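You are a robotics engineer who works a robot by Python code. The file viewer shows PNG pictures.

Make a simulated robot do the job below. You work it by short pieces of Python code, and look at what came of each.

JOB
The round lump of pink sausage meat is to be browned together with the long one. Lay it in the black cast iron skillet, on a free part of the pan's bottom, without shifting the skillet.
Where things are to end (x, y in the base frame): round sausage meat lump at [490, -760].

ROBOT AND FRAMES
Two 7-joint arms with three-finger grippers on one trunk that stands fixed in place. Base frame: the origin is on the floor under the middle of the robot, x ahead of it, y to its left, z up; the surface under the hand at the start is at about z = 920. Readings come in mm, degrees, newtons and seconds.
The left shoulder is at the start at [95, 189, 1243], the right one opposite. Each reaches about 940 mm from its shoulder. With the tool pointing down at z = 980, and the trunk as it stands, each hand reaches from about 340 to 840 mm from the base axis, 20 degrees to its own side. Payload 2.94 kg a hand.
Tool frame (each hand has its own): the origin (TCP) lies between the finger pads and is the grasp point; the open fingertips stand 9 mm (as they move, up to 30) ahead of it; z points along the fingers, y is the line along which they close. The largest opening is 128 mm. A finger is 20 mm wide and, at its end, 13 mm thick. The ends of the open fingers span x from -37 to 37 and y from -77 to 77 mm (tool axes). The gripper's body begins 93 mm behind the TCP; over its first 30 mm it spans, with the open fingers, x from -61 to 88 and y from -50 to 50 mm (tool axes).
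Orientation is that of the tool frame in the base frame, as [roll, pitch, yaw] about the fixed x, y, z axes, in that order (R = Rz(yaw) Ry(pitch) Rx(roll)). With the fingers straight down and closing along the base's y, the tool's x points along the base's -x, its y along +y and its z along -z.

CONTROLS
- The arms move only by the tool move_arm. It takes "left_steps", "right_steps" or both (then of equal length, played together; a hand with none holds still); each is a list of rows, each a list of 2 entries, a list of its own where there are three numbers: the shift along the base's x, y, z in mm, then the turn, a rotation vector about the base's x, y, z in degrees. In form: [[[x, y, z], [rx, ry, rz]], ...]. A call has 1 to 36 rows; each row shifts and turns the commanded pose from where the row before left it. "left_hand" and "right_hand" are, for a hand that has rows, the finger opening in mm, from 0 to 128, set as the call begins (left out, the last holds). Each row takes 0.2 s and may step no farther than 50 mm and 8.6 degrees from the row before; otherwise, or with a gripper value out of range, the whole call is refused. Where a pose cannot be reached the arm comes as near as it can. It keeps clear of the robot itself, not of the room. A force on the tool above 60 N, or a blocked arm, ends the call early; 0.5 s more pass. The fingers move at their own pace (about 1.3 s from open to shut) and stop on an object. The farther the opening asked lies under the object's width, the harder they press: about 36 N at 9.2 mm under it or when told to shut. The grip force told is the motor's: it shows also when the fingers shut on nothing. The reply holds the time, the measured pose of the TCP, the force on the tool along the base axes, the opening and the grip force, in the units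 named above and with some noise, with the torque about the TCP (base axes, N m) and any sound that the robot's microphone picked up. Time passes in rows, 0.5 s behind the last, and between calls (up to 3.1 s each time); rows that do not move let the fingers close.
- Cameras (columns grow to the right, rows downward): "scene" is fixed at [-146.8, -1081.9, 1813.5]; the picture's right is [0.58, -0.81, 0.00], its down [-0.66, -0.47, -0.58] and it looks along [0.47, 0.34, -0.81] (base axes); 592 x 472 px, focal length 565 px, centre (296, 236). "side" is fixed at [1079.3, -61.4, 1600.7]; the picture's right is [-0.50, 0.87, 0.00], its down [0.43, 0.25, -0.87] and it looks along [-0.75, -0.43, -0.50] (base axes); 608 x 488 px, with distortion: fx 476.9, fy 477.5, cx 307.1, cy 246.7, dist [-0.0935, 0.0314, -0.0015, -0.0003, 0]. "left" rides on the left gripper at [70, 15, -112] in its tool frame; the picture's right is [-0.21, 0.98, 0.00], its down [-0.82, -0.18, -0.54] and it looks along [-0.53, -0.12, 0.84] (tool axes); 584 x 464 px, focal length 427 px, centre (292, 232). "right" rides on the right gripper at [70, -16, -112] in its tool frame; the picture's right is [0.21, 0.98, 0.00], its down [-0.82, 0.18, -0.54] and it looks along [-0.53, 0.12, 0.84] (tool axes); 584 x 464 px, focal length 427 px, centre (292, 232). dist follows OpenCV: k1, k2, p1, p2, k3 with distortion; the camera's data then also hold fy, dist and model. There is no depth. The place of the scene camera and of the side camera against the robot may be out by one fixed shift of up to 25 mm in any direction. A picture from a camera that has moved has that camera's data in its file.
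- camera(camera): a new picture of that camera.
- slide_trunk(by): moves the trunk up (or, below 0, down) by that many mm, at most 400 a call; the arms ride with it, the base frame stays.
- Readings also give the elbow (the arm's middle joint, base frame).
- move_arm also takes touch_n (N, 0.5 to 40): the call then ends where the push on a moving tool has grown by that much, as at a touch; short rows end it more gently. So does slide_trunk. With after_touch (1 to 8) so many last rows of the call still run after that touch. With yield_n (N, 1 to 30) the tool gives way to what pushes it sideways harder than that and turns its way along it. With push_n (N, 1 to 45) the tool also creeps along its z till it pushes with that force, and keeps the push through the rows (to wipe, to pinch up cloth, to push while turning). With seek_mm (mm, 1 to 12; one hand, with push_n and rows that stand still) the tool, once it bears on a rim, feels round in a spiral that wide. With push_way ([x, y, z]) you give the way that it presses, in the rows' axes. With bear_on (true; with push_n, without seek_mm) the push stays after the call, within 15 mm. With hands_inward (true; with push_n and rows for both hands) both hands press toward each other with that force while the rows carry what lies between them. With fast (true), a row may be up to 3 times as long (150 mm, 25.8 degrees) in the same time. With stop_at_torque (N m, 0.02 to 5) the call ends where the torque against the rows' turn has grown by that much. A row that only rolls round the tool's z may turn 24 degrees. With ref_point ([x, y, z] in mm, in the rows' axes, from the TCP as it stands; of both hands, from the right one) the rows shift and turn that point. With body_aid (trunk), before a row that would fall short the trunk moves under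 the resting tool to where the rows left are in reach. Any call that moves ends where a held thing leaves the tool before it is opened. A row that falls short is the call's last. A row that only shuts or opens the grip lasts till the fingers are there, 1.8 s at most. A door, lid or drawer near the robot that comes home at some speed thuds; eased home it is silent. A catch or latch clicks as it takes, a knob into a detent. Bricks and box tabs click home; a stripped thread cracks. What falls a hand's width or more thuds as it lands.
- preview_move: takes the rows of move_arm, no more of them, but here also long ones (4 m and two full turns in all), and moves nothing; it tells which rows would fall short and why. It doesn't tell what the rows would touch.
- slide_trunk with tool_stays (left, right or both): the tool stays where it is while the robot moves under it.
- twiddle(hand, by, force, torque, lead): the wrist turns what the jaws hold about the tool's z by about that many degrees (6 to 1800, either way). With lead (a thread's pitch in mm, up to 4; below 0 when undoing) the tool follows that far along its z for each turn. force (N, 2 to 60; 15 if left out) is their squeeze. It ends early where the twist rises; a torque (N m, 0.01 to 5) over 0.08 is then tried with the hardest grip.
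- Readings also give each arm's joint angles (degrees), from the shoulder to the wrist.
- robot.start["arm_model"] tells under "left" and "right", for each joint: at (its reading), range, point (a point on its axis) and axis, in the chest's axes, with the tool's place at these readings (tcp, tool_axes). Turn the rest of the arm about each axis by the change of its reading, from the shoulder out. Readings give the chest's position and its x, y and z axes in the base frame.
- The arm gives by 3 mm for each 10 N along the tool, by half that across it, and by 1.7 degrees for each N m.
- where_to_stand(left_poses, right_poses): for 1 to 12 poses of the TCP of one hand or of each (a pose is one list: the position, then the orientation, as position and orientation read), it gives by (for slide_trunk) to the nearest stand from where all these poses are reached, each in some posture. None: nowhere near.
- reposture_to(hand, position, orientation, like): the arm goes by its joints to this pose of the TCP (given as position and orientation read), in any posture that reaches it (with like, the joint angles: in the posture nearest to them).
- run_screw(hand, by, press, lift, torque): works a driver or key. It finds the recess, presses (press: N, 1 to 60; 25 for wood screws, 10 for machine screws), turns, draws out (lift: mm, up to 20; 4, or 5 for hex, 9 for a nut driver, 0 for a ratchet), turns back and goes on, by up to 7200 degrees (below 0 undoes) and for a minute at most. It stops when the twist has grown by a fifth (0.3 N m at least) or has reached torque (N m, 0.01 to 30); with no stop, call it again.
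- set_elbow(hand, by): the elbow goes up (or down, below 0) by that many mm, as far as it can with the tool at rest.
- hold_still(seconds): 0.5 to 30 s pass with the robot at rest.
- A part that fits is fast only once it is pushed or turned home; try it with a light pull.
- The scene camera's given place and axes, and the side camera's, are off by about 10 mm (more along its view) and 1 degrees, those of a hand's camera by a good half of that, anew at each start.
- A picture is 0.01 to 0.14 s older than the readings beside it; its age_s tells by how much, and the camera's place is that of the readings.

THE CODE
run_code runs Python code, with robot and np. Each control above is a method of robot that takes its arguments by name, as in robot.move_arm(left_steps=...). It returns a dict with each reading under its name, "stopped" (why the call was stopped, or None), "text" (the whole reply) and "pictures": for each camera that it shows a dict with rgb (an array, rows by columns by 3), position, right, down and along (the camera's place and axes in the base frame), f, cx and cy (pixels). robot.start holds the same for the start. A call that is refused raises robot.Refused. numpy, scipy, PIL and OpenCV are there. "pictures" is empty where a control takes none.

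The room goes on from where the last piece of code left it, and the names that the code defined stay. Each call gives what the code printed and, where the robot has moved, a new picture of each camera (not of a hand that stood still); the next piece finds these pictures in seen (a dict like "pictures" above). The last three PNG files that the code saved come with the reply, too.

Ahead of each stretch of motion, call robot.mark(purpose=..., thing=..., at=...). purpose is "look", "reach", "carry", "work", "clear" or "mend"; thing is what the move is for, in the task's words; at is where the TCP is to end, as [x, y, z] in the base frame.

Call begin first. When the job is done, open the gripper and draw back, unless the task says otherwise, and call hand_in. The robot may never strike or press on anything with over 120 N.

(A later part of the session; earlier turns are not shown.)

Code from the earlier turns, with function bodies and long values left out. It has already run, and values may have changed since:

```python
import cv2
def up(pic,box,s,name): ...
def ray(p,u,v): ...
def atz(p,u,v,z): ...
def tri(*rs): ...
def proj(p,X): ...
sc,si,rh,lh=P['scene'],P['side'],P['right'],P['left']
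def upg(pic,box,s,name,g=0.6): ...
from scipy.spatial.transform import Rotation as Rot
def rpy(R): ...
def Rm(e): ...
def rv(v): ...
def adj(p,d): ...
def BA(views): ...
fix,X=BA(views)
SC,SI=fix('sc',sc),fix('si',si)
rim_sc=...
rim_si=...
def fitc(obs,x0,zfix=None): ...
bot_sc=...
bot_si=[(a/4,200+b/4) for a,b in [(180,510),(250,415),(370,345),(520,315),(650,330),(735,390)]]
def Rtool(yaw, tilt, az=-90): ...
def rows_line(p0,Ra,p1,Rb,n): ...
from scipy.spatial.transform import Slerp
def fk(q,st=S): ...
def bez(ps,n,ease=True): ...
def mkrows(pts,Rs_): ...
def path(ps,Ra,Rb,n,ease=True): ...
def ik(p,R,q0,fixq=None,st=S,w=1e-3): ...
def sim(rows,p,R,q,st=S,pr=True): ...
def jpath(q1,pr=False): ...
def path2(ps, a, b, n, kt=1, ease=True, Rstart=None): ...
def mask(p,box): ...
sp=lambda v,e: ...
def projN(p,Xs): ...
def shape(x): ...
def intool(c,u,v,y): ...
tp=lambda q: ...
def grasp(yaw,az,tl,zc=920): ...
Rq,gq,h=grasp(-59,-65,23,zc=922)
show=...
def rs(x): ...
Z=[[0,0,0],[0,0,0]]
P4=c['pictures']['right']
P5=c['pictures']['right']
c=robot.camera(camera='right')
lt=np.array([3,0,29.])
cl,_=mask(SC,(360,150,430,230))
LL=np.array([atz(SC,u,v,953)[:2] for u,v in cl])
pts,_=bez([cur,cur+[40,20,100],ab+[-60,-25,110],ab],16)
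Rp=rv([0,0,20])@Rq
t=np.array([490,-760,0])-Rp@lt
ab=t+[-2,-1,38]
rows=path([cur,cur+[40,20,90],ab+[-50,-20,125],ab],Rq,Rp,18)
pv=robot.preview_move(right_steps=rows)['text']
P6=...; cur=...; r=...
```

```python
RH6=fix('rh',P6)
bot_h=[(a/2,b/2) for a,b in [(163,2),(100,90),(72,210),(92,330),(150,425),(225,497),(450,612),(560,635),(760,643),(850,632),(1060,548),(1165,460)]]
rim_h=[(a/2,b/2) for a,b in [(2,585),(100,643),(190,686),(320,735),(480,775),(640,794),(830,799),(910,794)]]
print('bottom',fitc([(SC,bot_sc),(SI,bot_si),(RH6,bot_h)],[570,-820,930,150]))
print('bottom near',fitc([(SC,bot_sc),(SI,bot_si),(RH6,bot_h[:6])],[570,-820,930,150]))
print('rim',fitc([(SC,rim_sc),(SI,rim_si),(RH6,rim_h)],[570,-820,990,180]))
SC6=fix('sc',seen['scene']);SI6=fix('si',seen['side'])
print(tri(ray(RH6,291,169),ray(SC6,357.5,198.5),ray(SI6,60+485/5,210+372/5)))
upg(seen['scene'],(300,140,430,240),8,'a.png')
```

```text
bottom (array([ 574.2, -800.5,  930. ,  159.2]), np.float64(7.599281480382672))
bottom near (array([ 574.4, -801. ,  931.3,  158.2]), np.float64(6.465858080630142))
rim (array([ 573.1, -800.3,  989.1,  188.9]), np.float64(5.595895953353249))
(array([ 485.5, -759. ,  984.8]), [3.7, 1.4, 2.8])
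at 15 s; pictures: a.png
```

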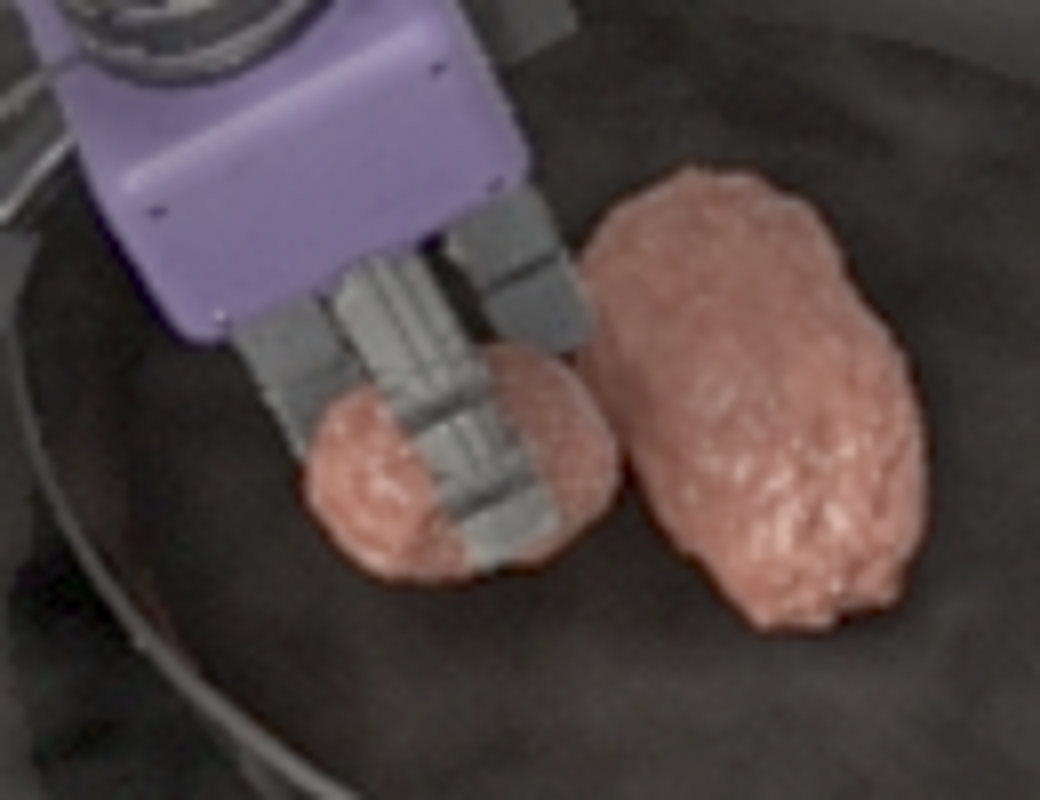

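```python
d=np.array([3,-1,976.5-1015.2]);w=np.array([5,5,5,5,5,4,4,3,2,1.]);w/=w.sum()
robot.mark(purpose="carry",thing="round lump of pink sausage meat",at=(cur+d).round().tolist())
r=robot.move_arm(right_steps=[[(d*k).tolist(),[0,0,0]] for k in w]+[Z,Z],touch_n=3);S7=r;show(r)
P7=robot.camera(camera='right')['pictures']['right'];upg(P7,(0,0,584,464),2,'a.png')
upg(robot.camera(camera='side')['pictures']['side'],(60,210,260,390),5,'b.png')
```

```text
None time_s: 17.6
right_position: [486.5, -755.2, 976.4]
right_orientation: [-177.4, 22.9, 141.5]
right_ft_force: [0.3, -0.2, 1.7]
right_mean force: [-0.32, 0.68, 1.6]
right_moment: [-0.01, 0.0, 0.01]
right_grip_width: 35.7
right_finger_force: 3.9
right_joint angles: [67.6, 122.2, -63.9, 75.9, 114.1, -52.2, 18.1]
right_elbow: [135.6, -524.0, 1272.8]
right joints allow a turn about the tool's z of: [160.0, -190.0]
at 18 s; pictures: scene, right, side, a.png, b.png
```

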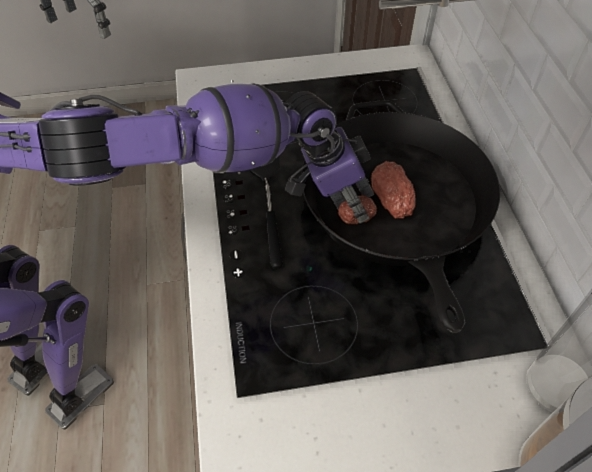

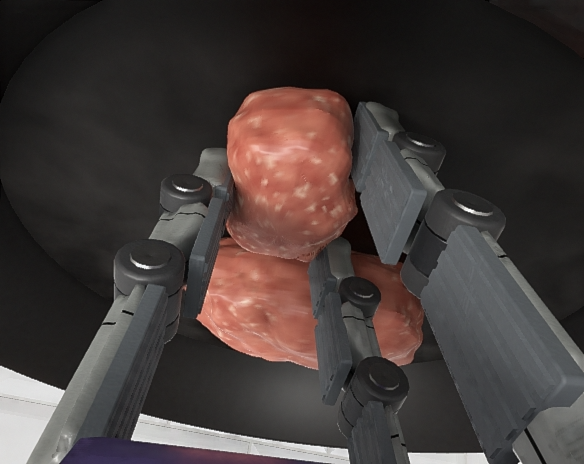

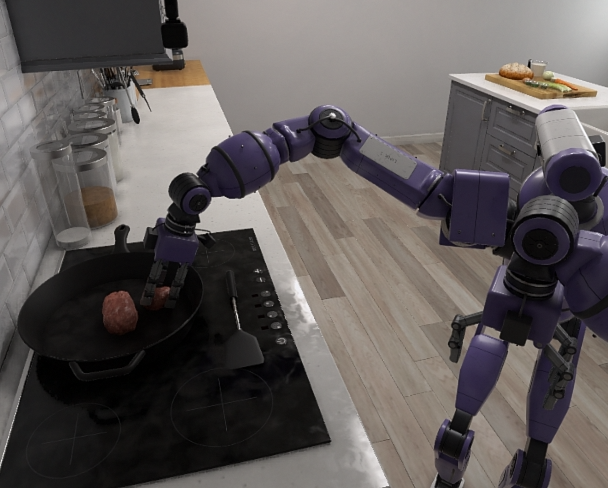

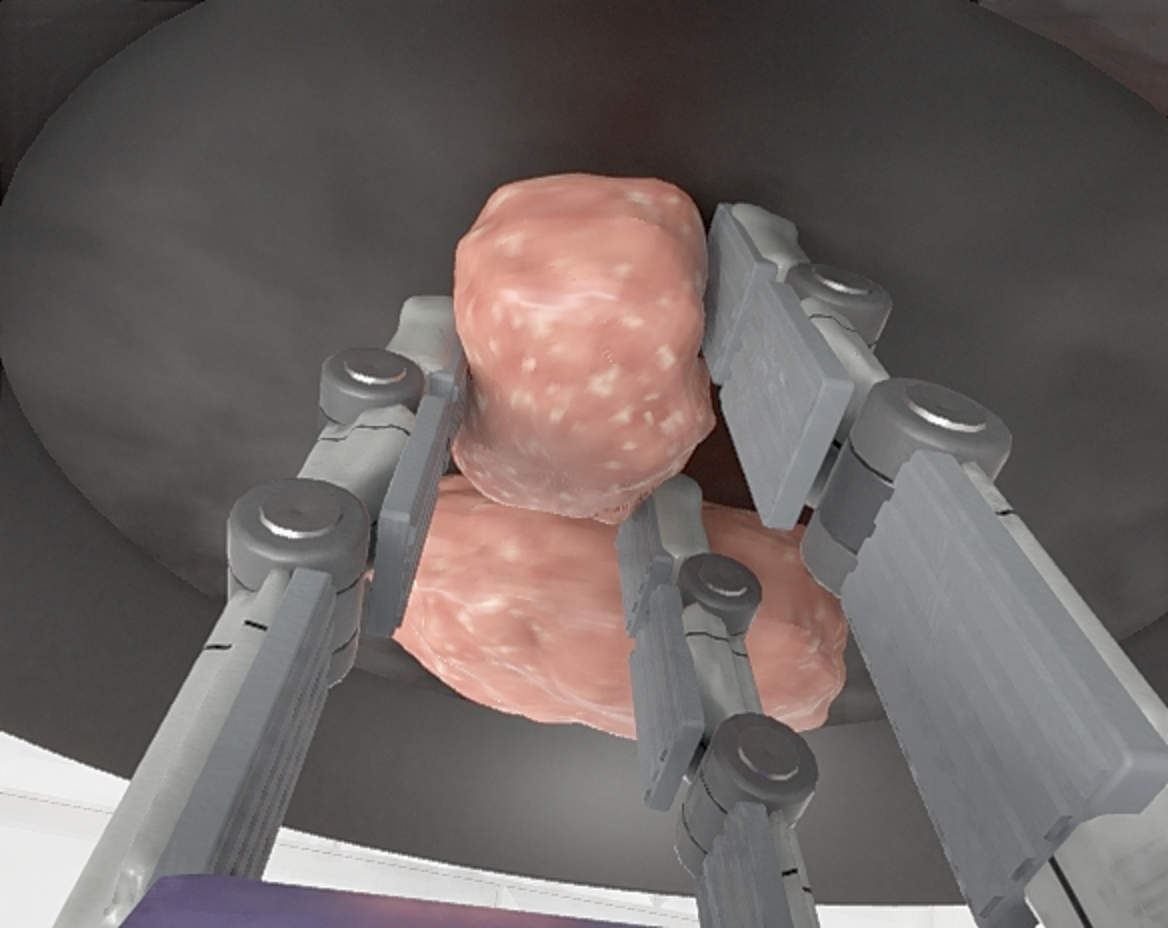

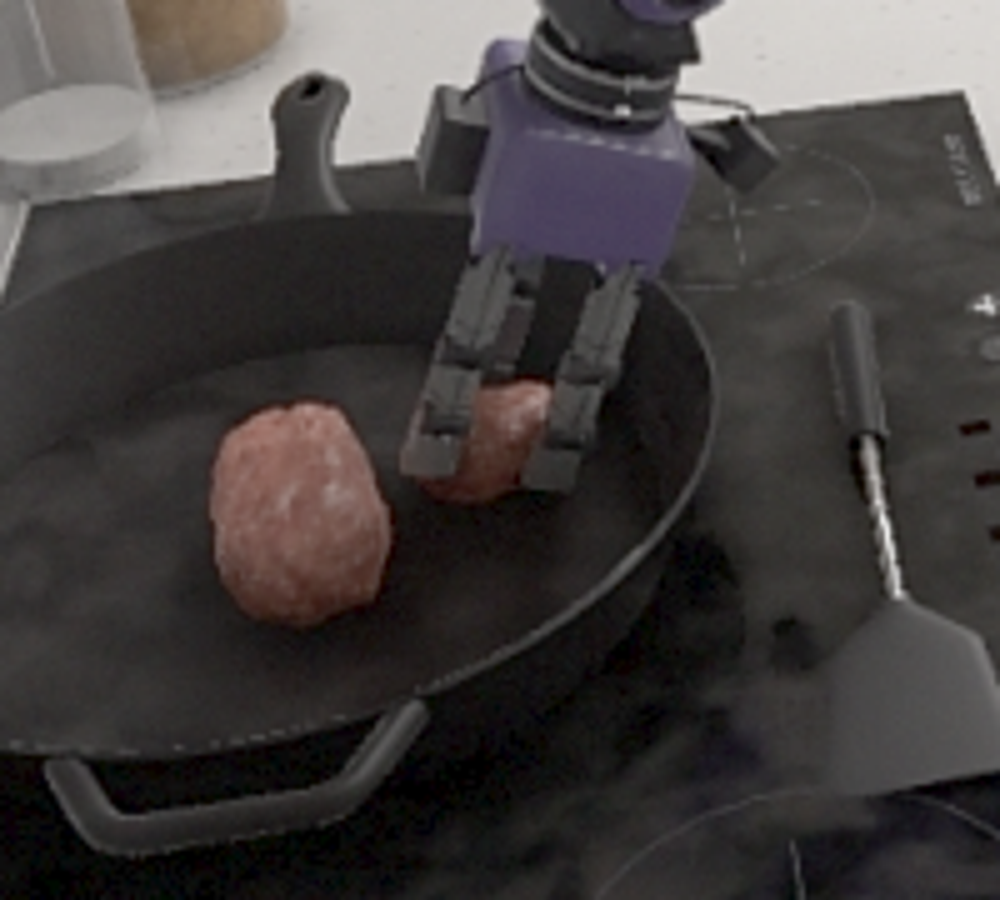

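```python
cur=cur+d
end=np.array([415,-665,1110.]);Re=Rtool(-39,8,-45)
pts,s=bez([cur,cur+[-15,15,105],end],9)
rows=mkrows(pts,Slerp([0,1],Rot.from_matrix([Rp,Re]))(np.clip(s,0,1)**2).as_matrix())
pv=robot.preview_move(right_steps=rows)['text'];print(pv)
if pv.startswith('every'):
    robot.mark(purpose="clear",thing="round lump of pink sausage meat",at=end.tolist())
    r=robot.move_arm(right_steps=[Z],right_hand=74);show(r)
    if r['right_grip_width']>68 and not r['stopped']:
        r=robot.move_arm(right_steps=rows);show(r)
    F={k:robot.camera(camera=k)['pictures'][k] for k in ('scene','side')}
    upg(F['scene'],(280,80,520,350),4,'a.png');upg(F['side'],(0,200,300,420),4,'b.png')
```

```text
every row is in reach
None time_s: 18.4
right_position: [487.9, -756.5, 975.6]
right_orientation: [-177.4, 22.9, 141.5]
right_ft_force: [-0.6, -0.6, -0.8]
right_mean force: [-0.38, 0.17, 0.65]
right_moment: [-0.01, -0.04, -0.02]
right_grip_width: 73.4
right_finger_force: 0.0
right_joint angles: [67.5, 122.2, -64.0, 76.0, 114.1, -52.0, 18.2]
right_elbow: [135.6, -524.0, 1272.8]
right joints allow a turn about the tool's z of: [160.0, -190.0]
None time_s: 20.7
right_position: [417.1, -667.2, 1108.2]
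right_orientation: [-179.2, 8.0, 141.2]
right_ft_force: [0.4, -0.4, -0.3]
right_moment: [0.0, 0.0, 0.02]
right_grip_width: 73.4
right_finger_force: 0.0
right_joint angles: [69.7, 133.9, -51.4, 80.1, 122.7, -82.2, 17.4]
right_elbow: [88.9, -497.0, 1328.4]
right joints allow a turn about the tool's z of: [170.0, -190.0]
at 21 s; pictures: scene, right, side, a.png, b.png
```

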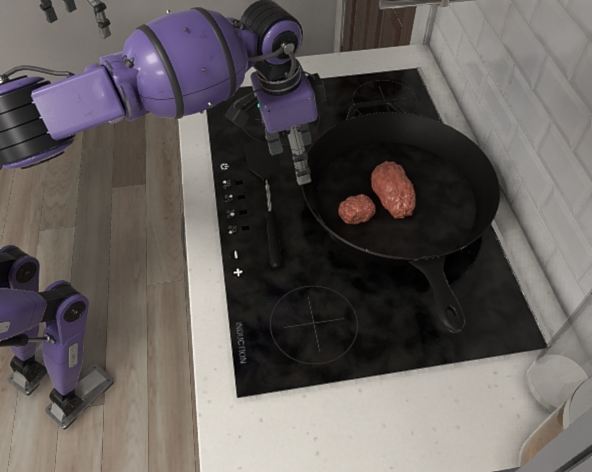

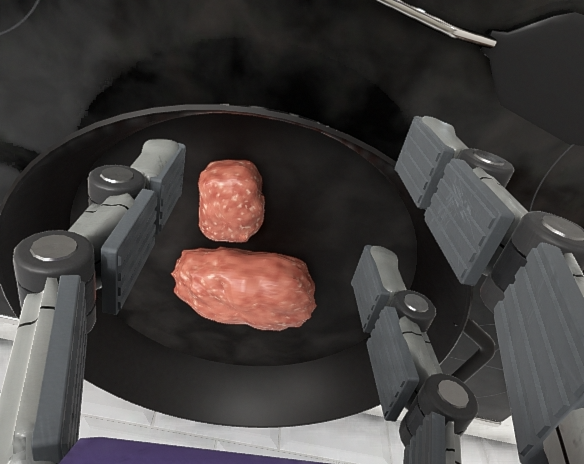

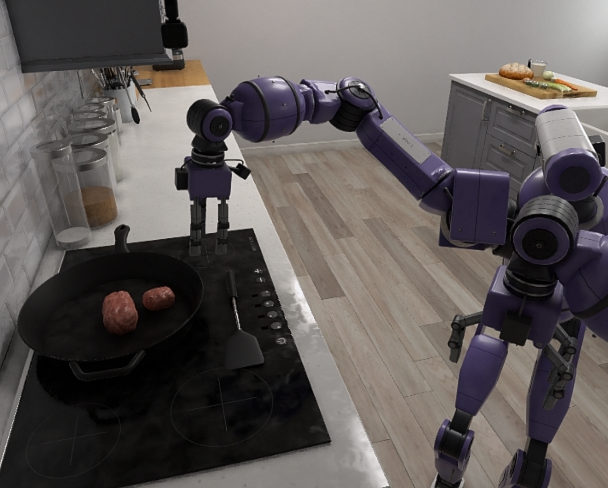

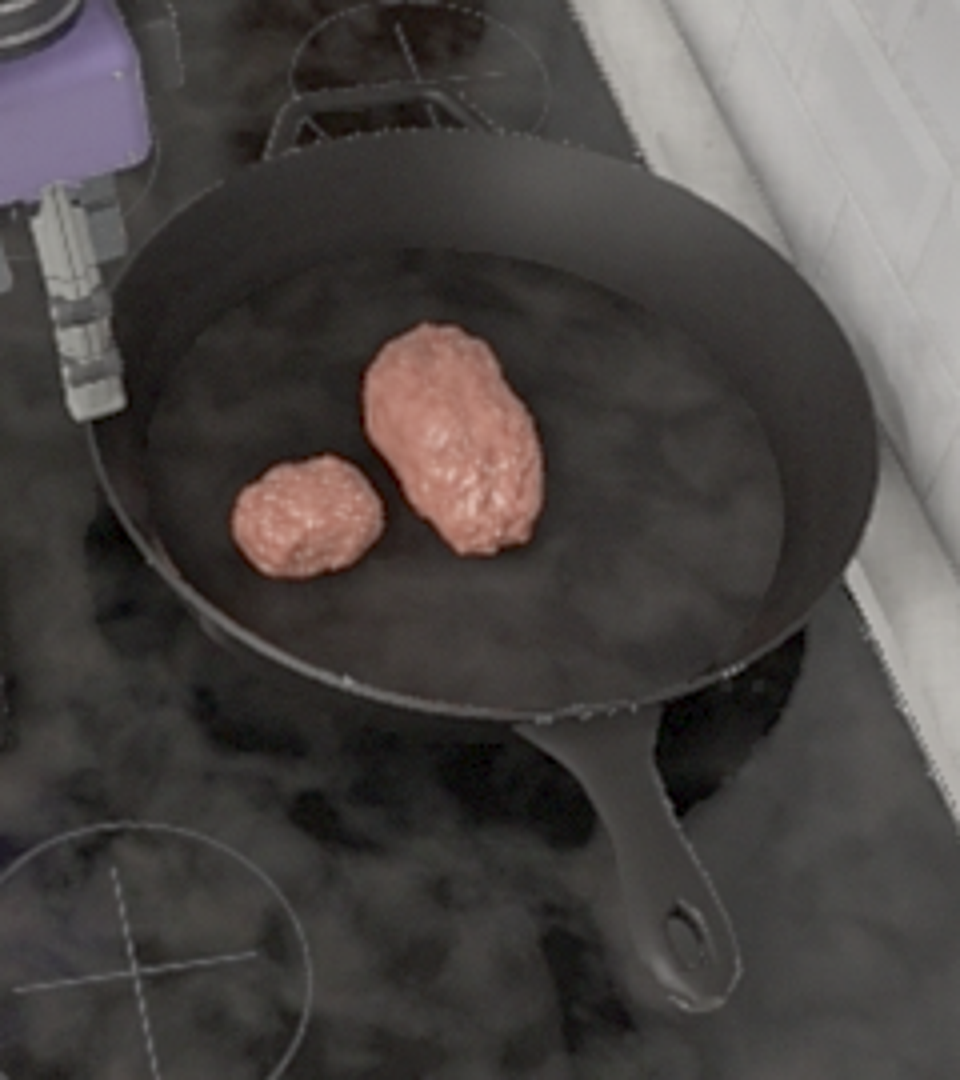

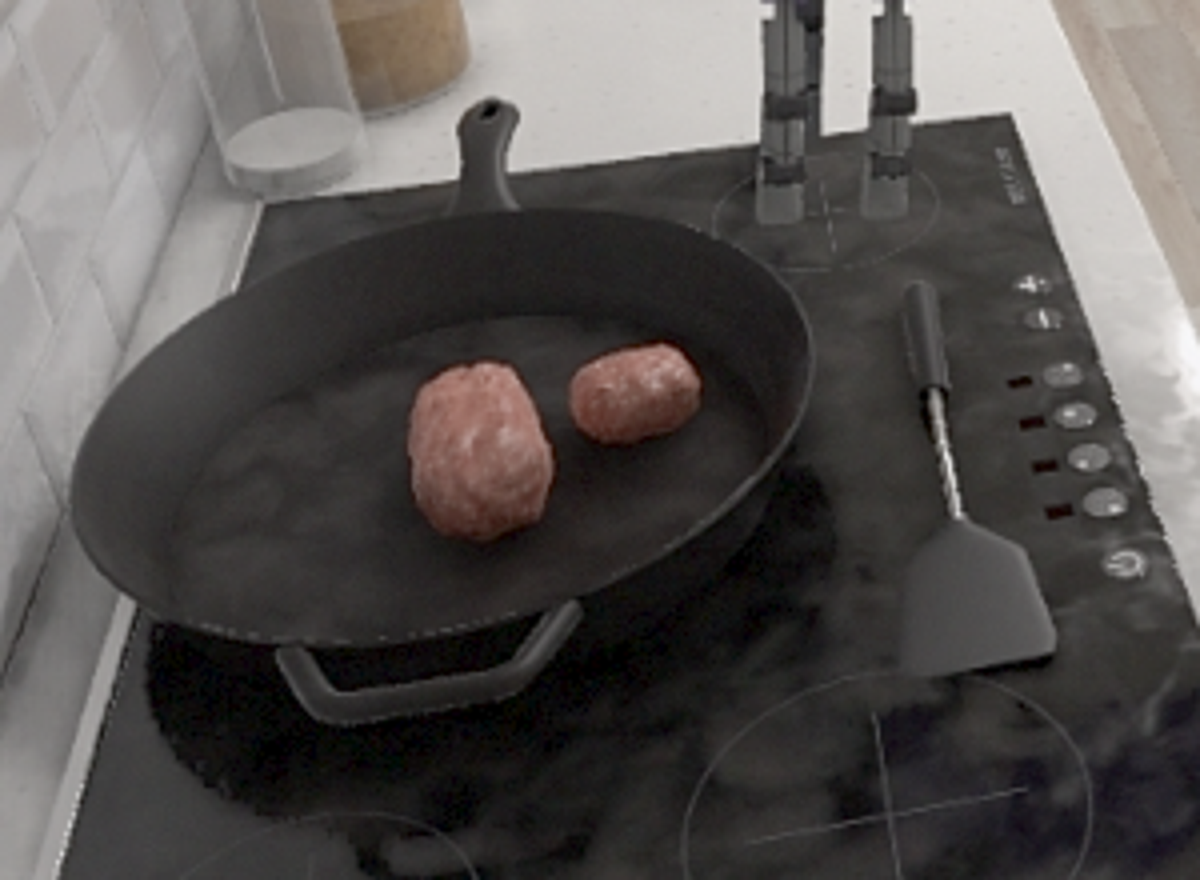

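```python
A,B,C=fix('sc',seen['scene']),fix('si',seen['side']),fix('rh',seen['right'])
ca,ma=mask(A,(330,192,378,230));_,mb=mask(B,(141,280,180,315));_,mc=mask(C,(190,150,275,245))
print('round',tri(ray(A,*ma),ray(B,*mb),ray(C,*mc)))
O=np.array([atz(A,u,v,949)[:2] for u,v in ca]);print('gap',np.linalg.norm(O[:,None]-LL[None],axis=2).min())
print('long px',mask(SC,(360,150,430,230))[1],mask(A,(360,150,430,230))[1])
gr=lambda p,b:cv2.cvtColor(p['rgb'],cv2.COLOR_RGB2GRAY)[b[1]:b[3],b[0]:b[2]].astype(np.float32)
print('handle shift px',cv2.phaseCorrelate(gr(sc,(410,250,474,338)),gr(A,(410,250,474,338))),cv2.phaseCorrelate(gr(si,(106,220,138,252)),gr(B,(106,220,138,252))))
```

```text
round (array([ 487.1, -760.8,  951.9]), [0.6, 4.8, 4.7])
gap 12.3247228672076
long px (393.6586396884202, 189.44727842690224) (393.71616685890035, 189.6776239907728)
handle shift px ((0.02406547839124329, 0.012459944992706085), 0.9907998296949598) ((0.03436178526620637, -0.028325134322177092), 1.0005090063204989)
at 21 s; pictures: none, as the robot has not moved
```

Request:
hand_in()

```text
Handed in.
```

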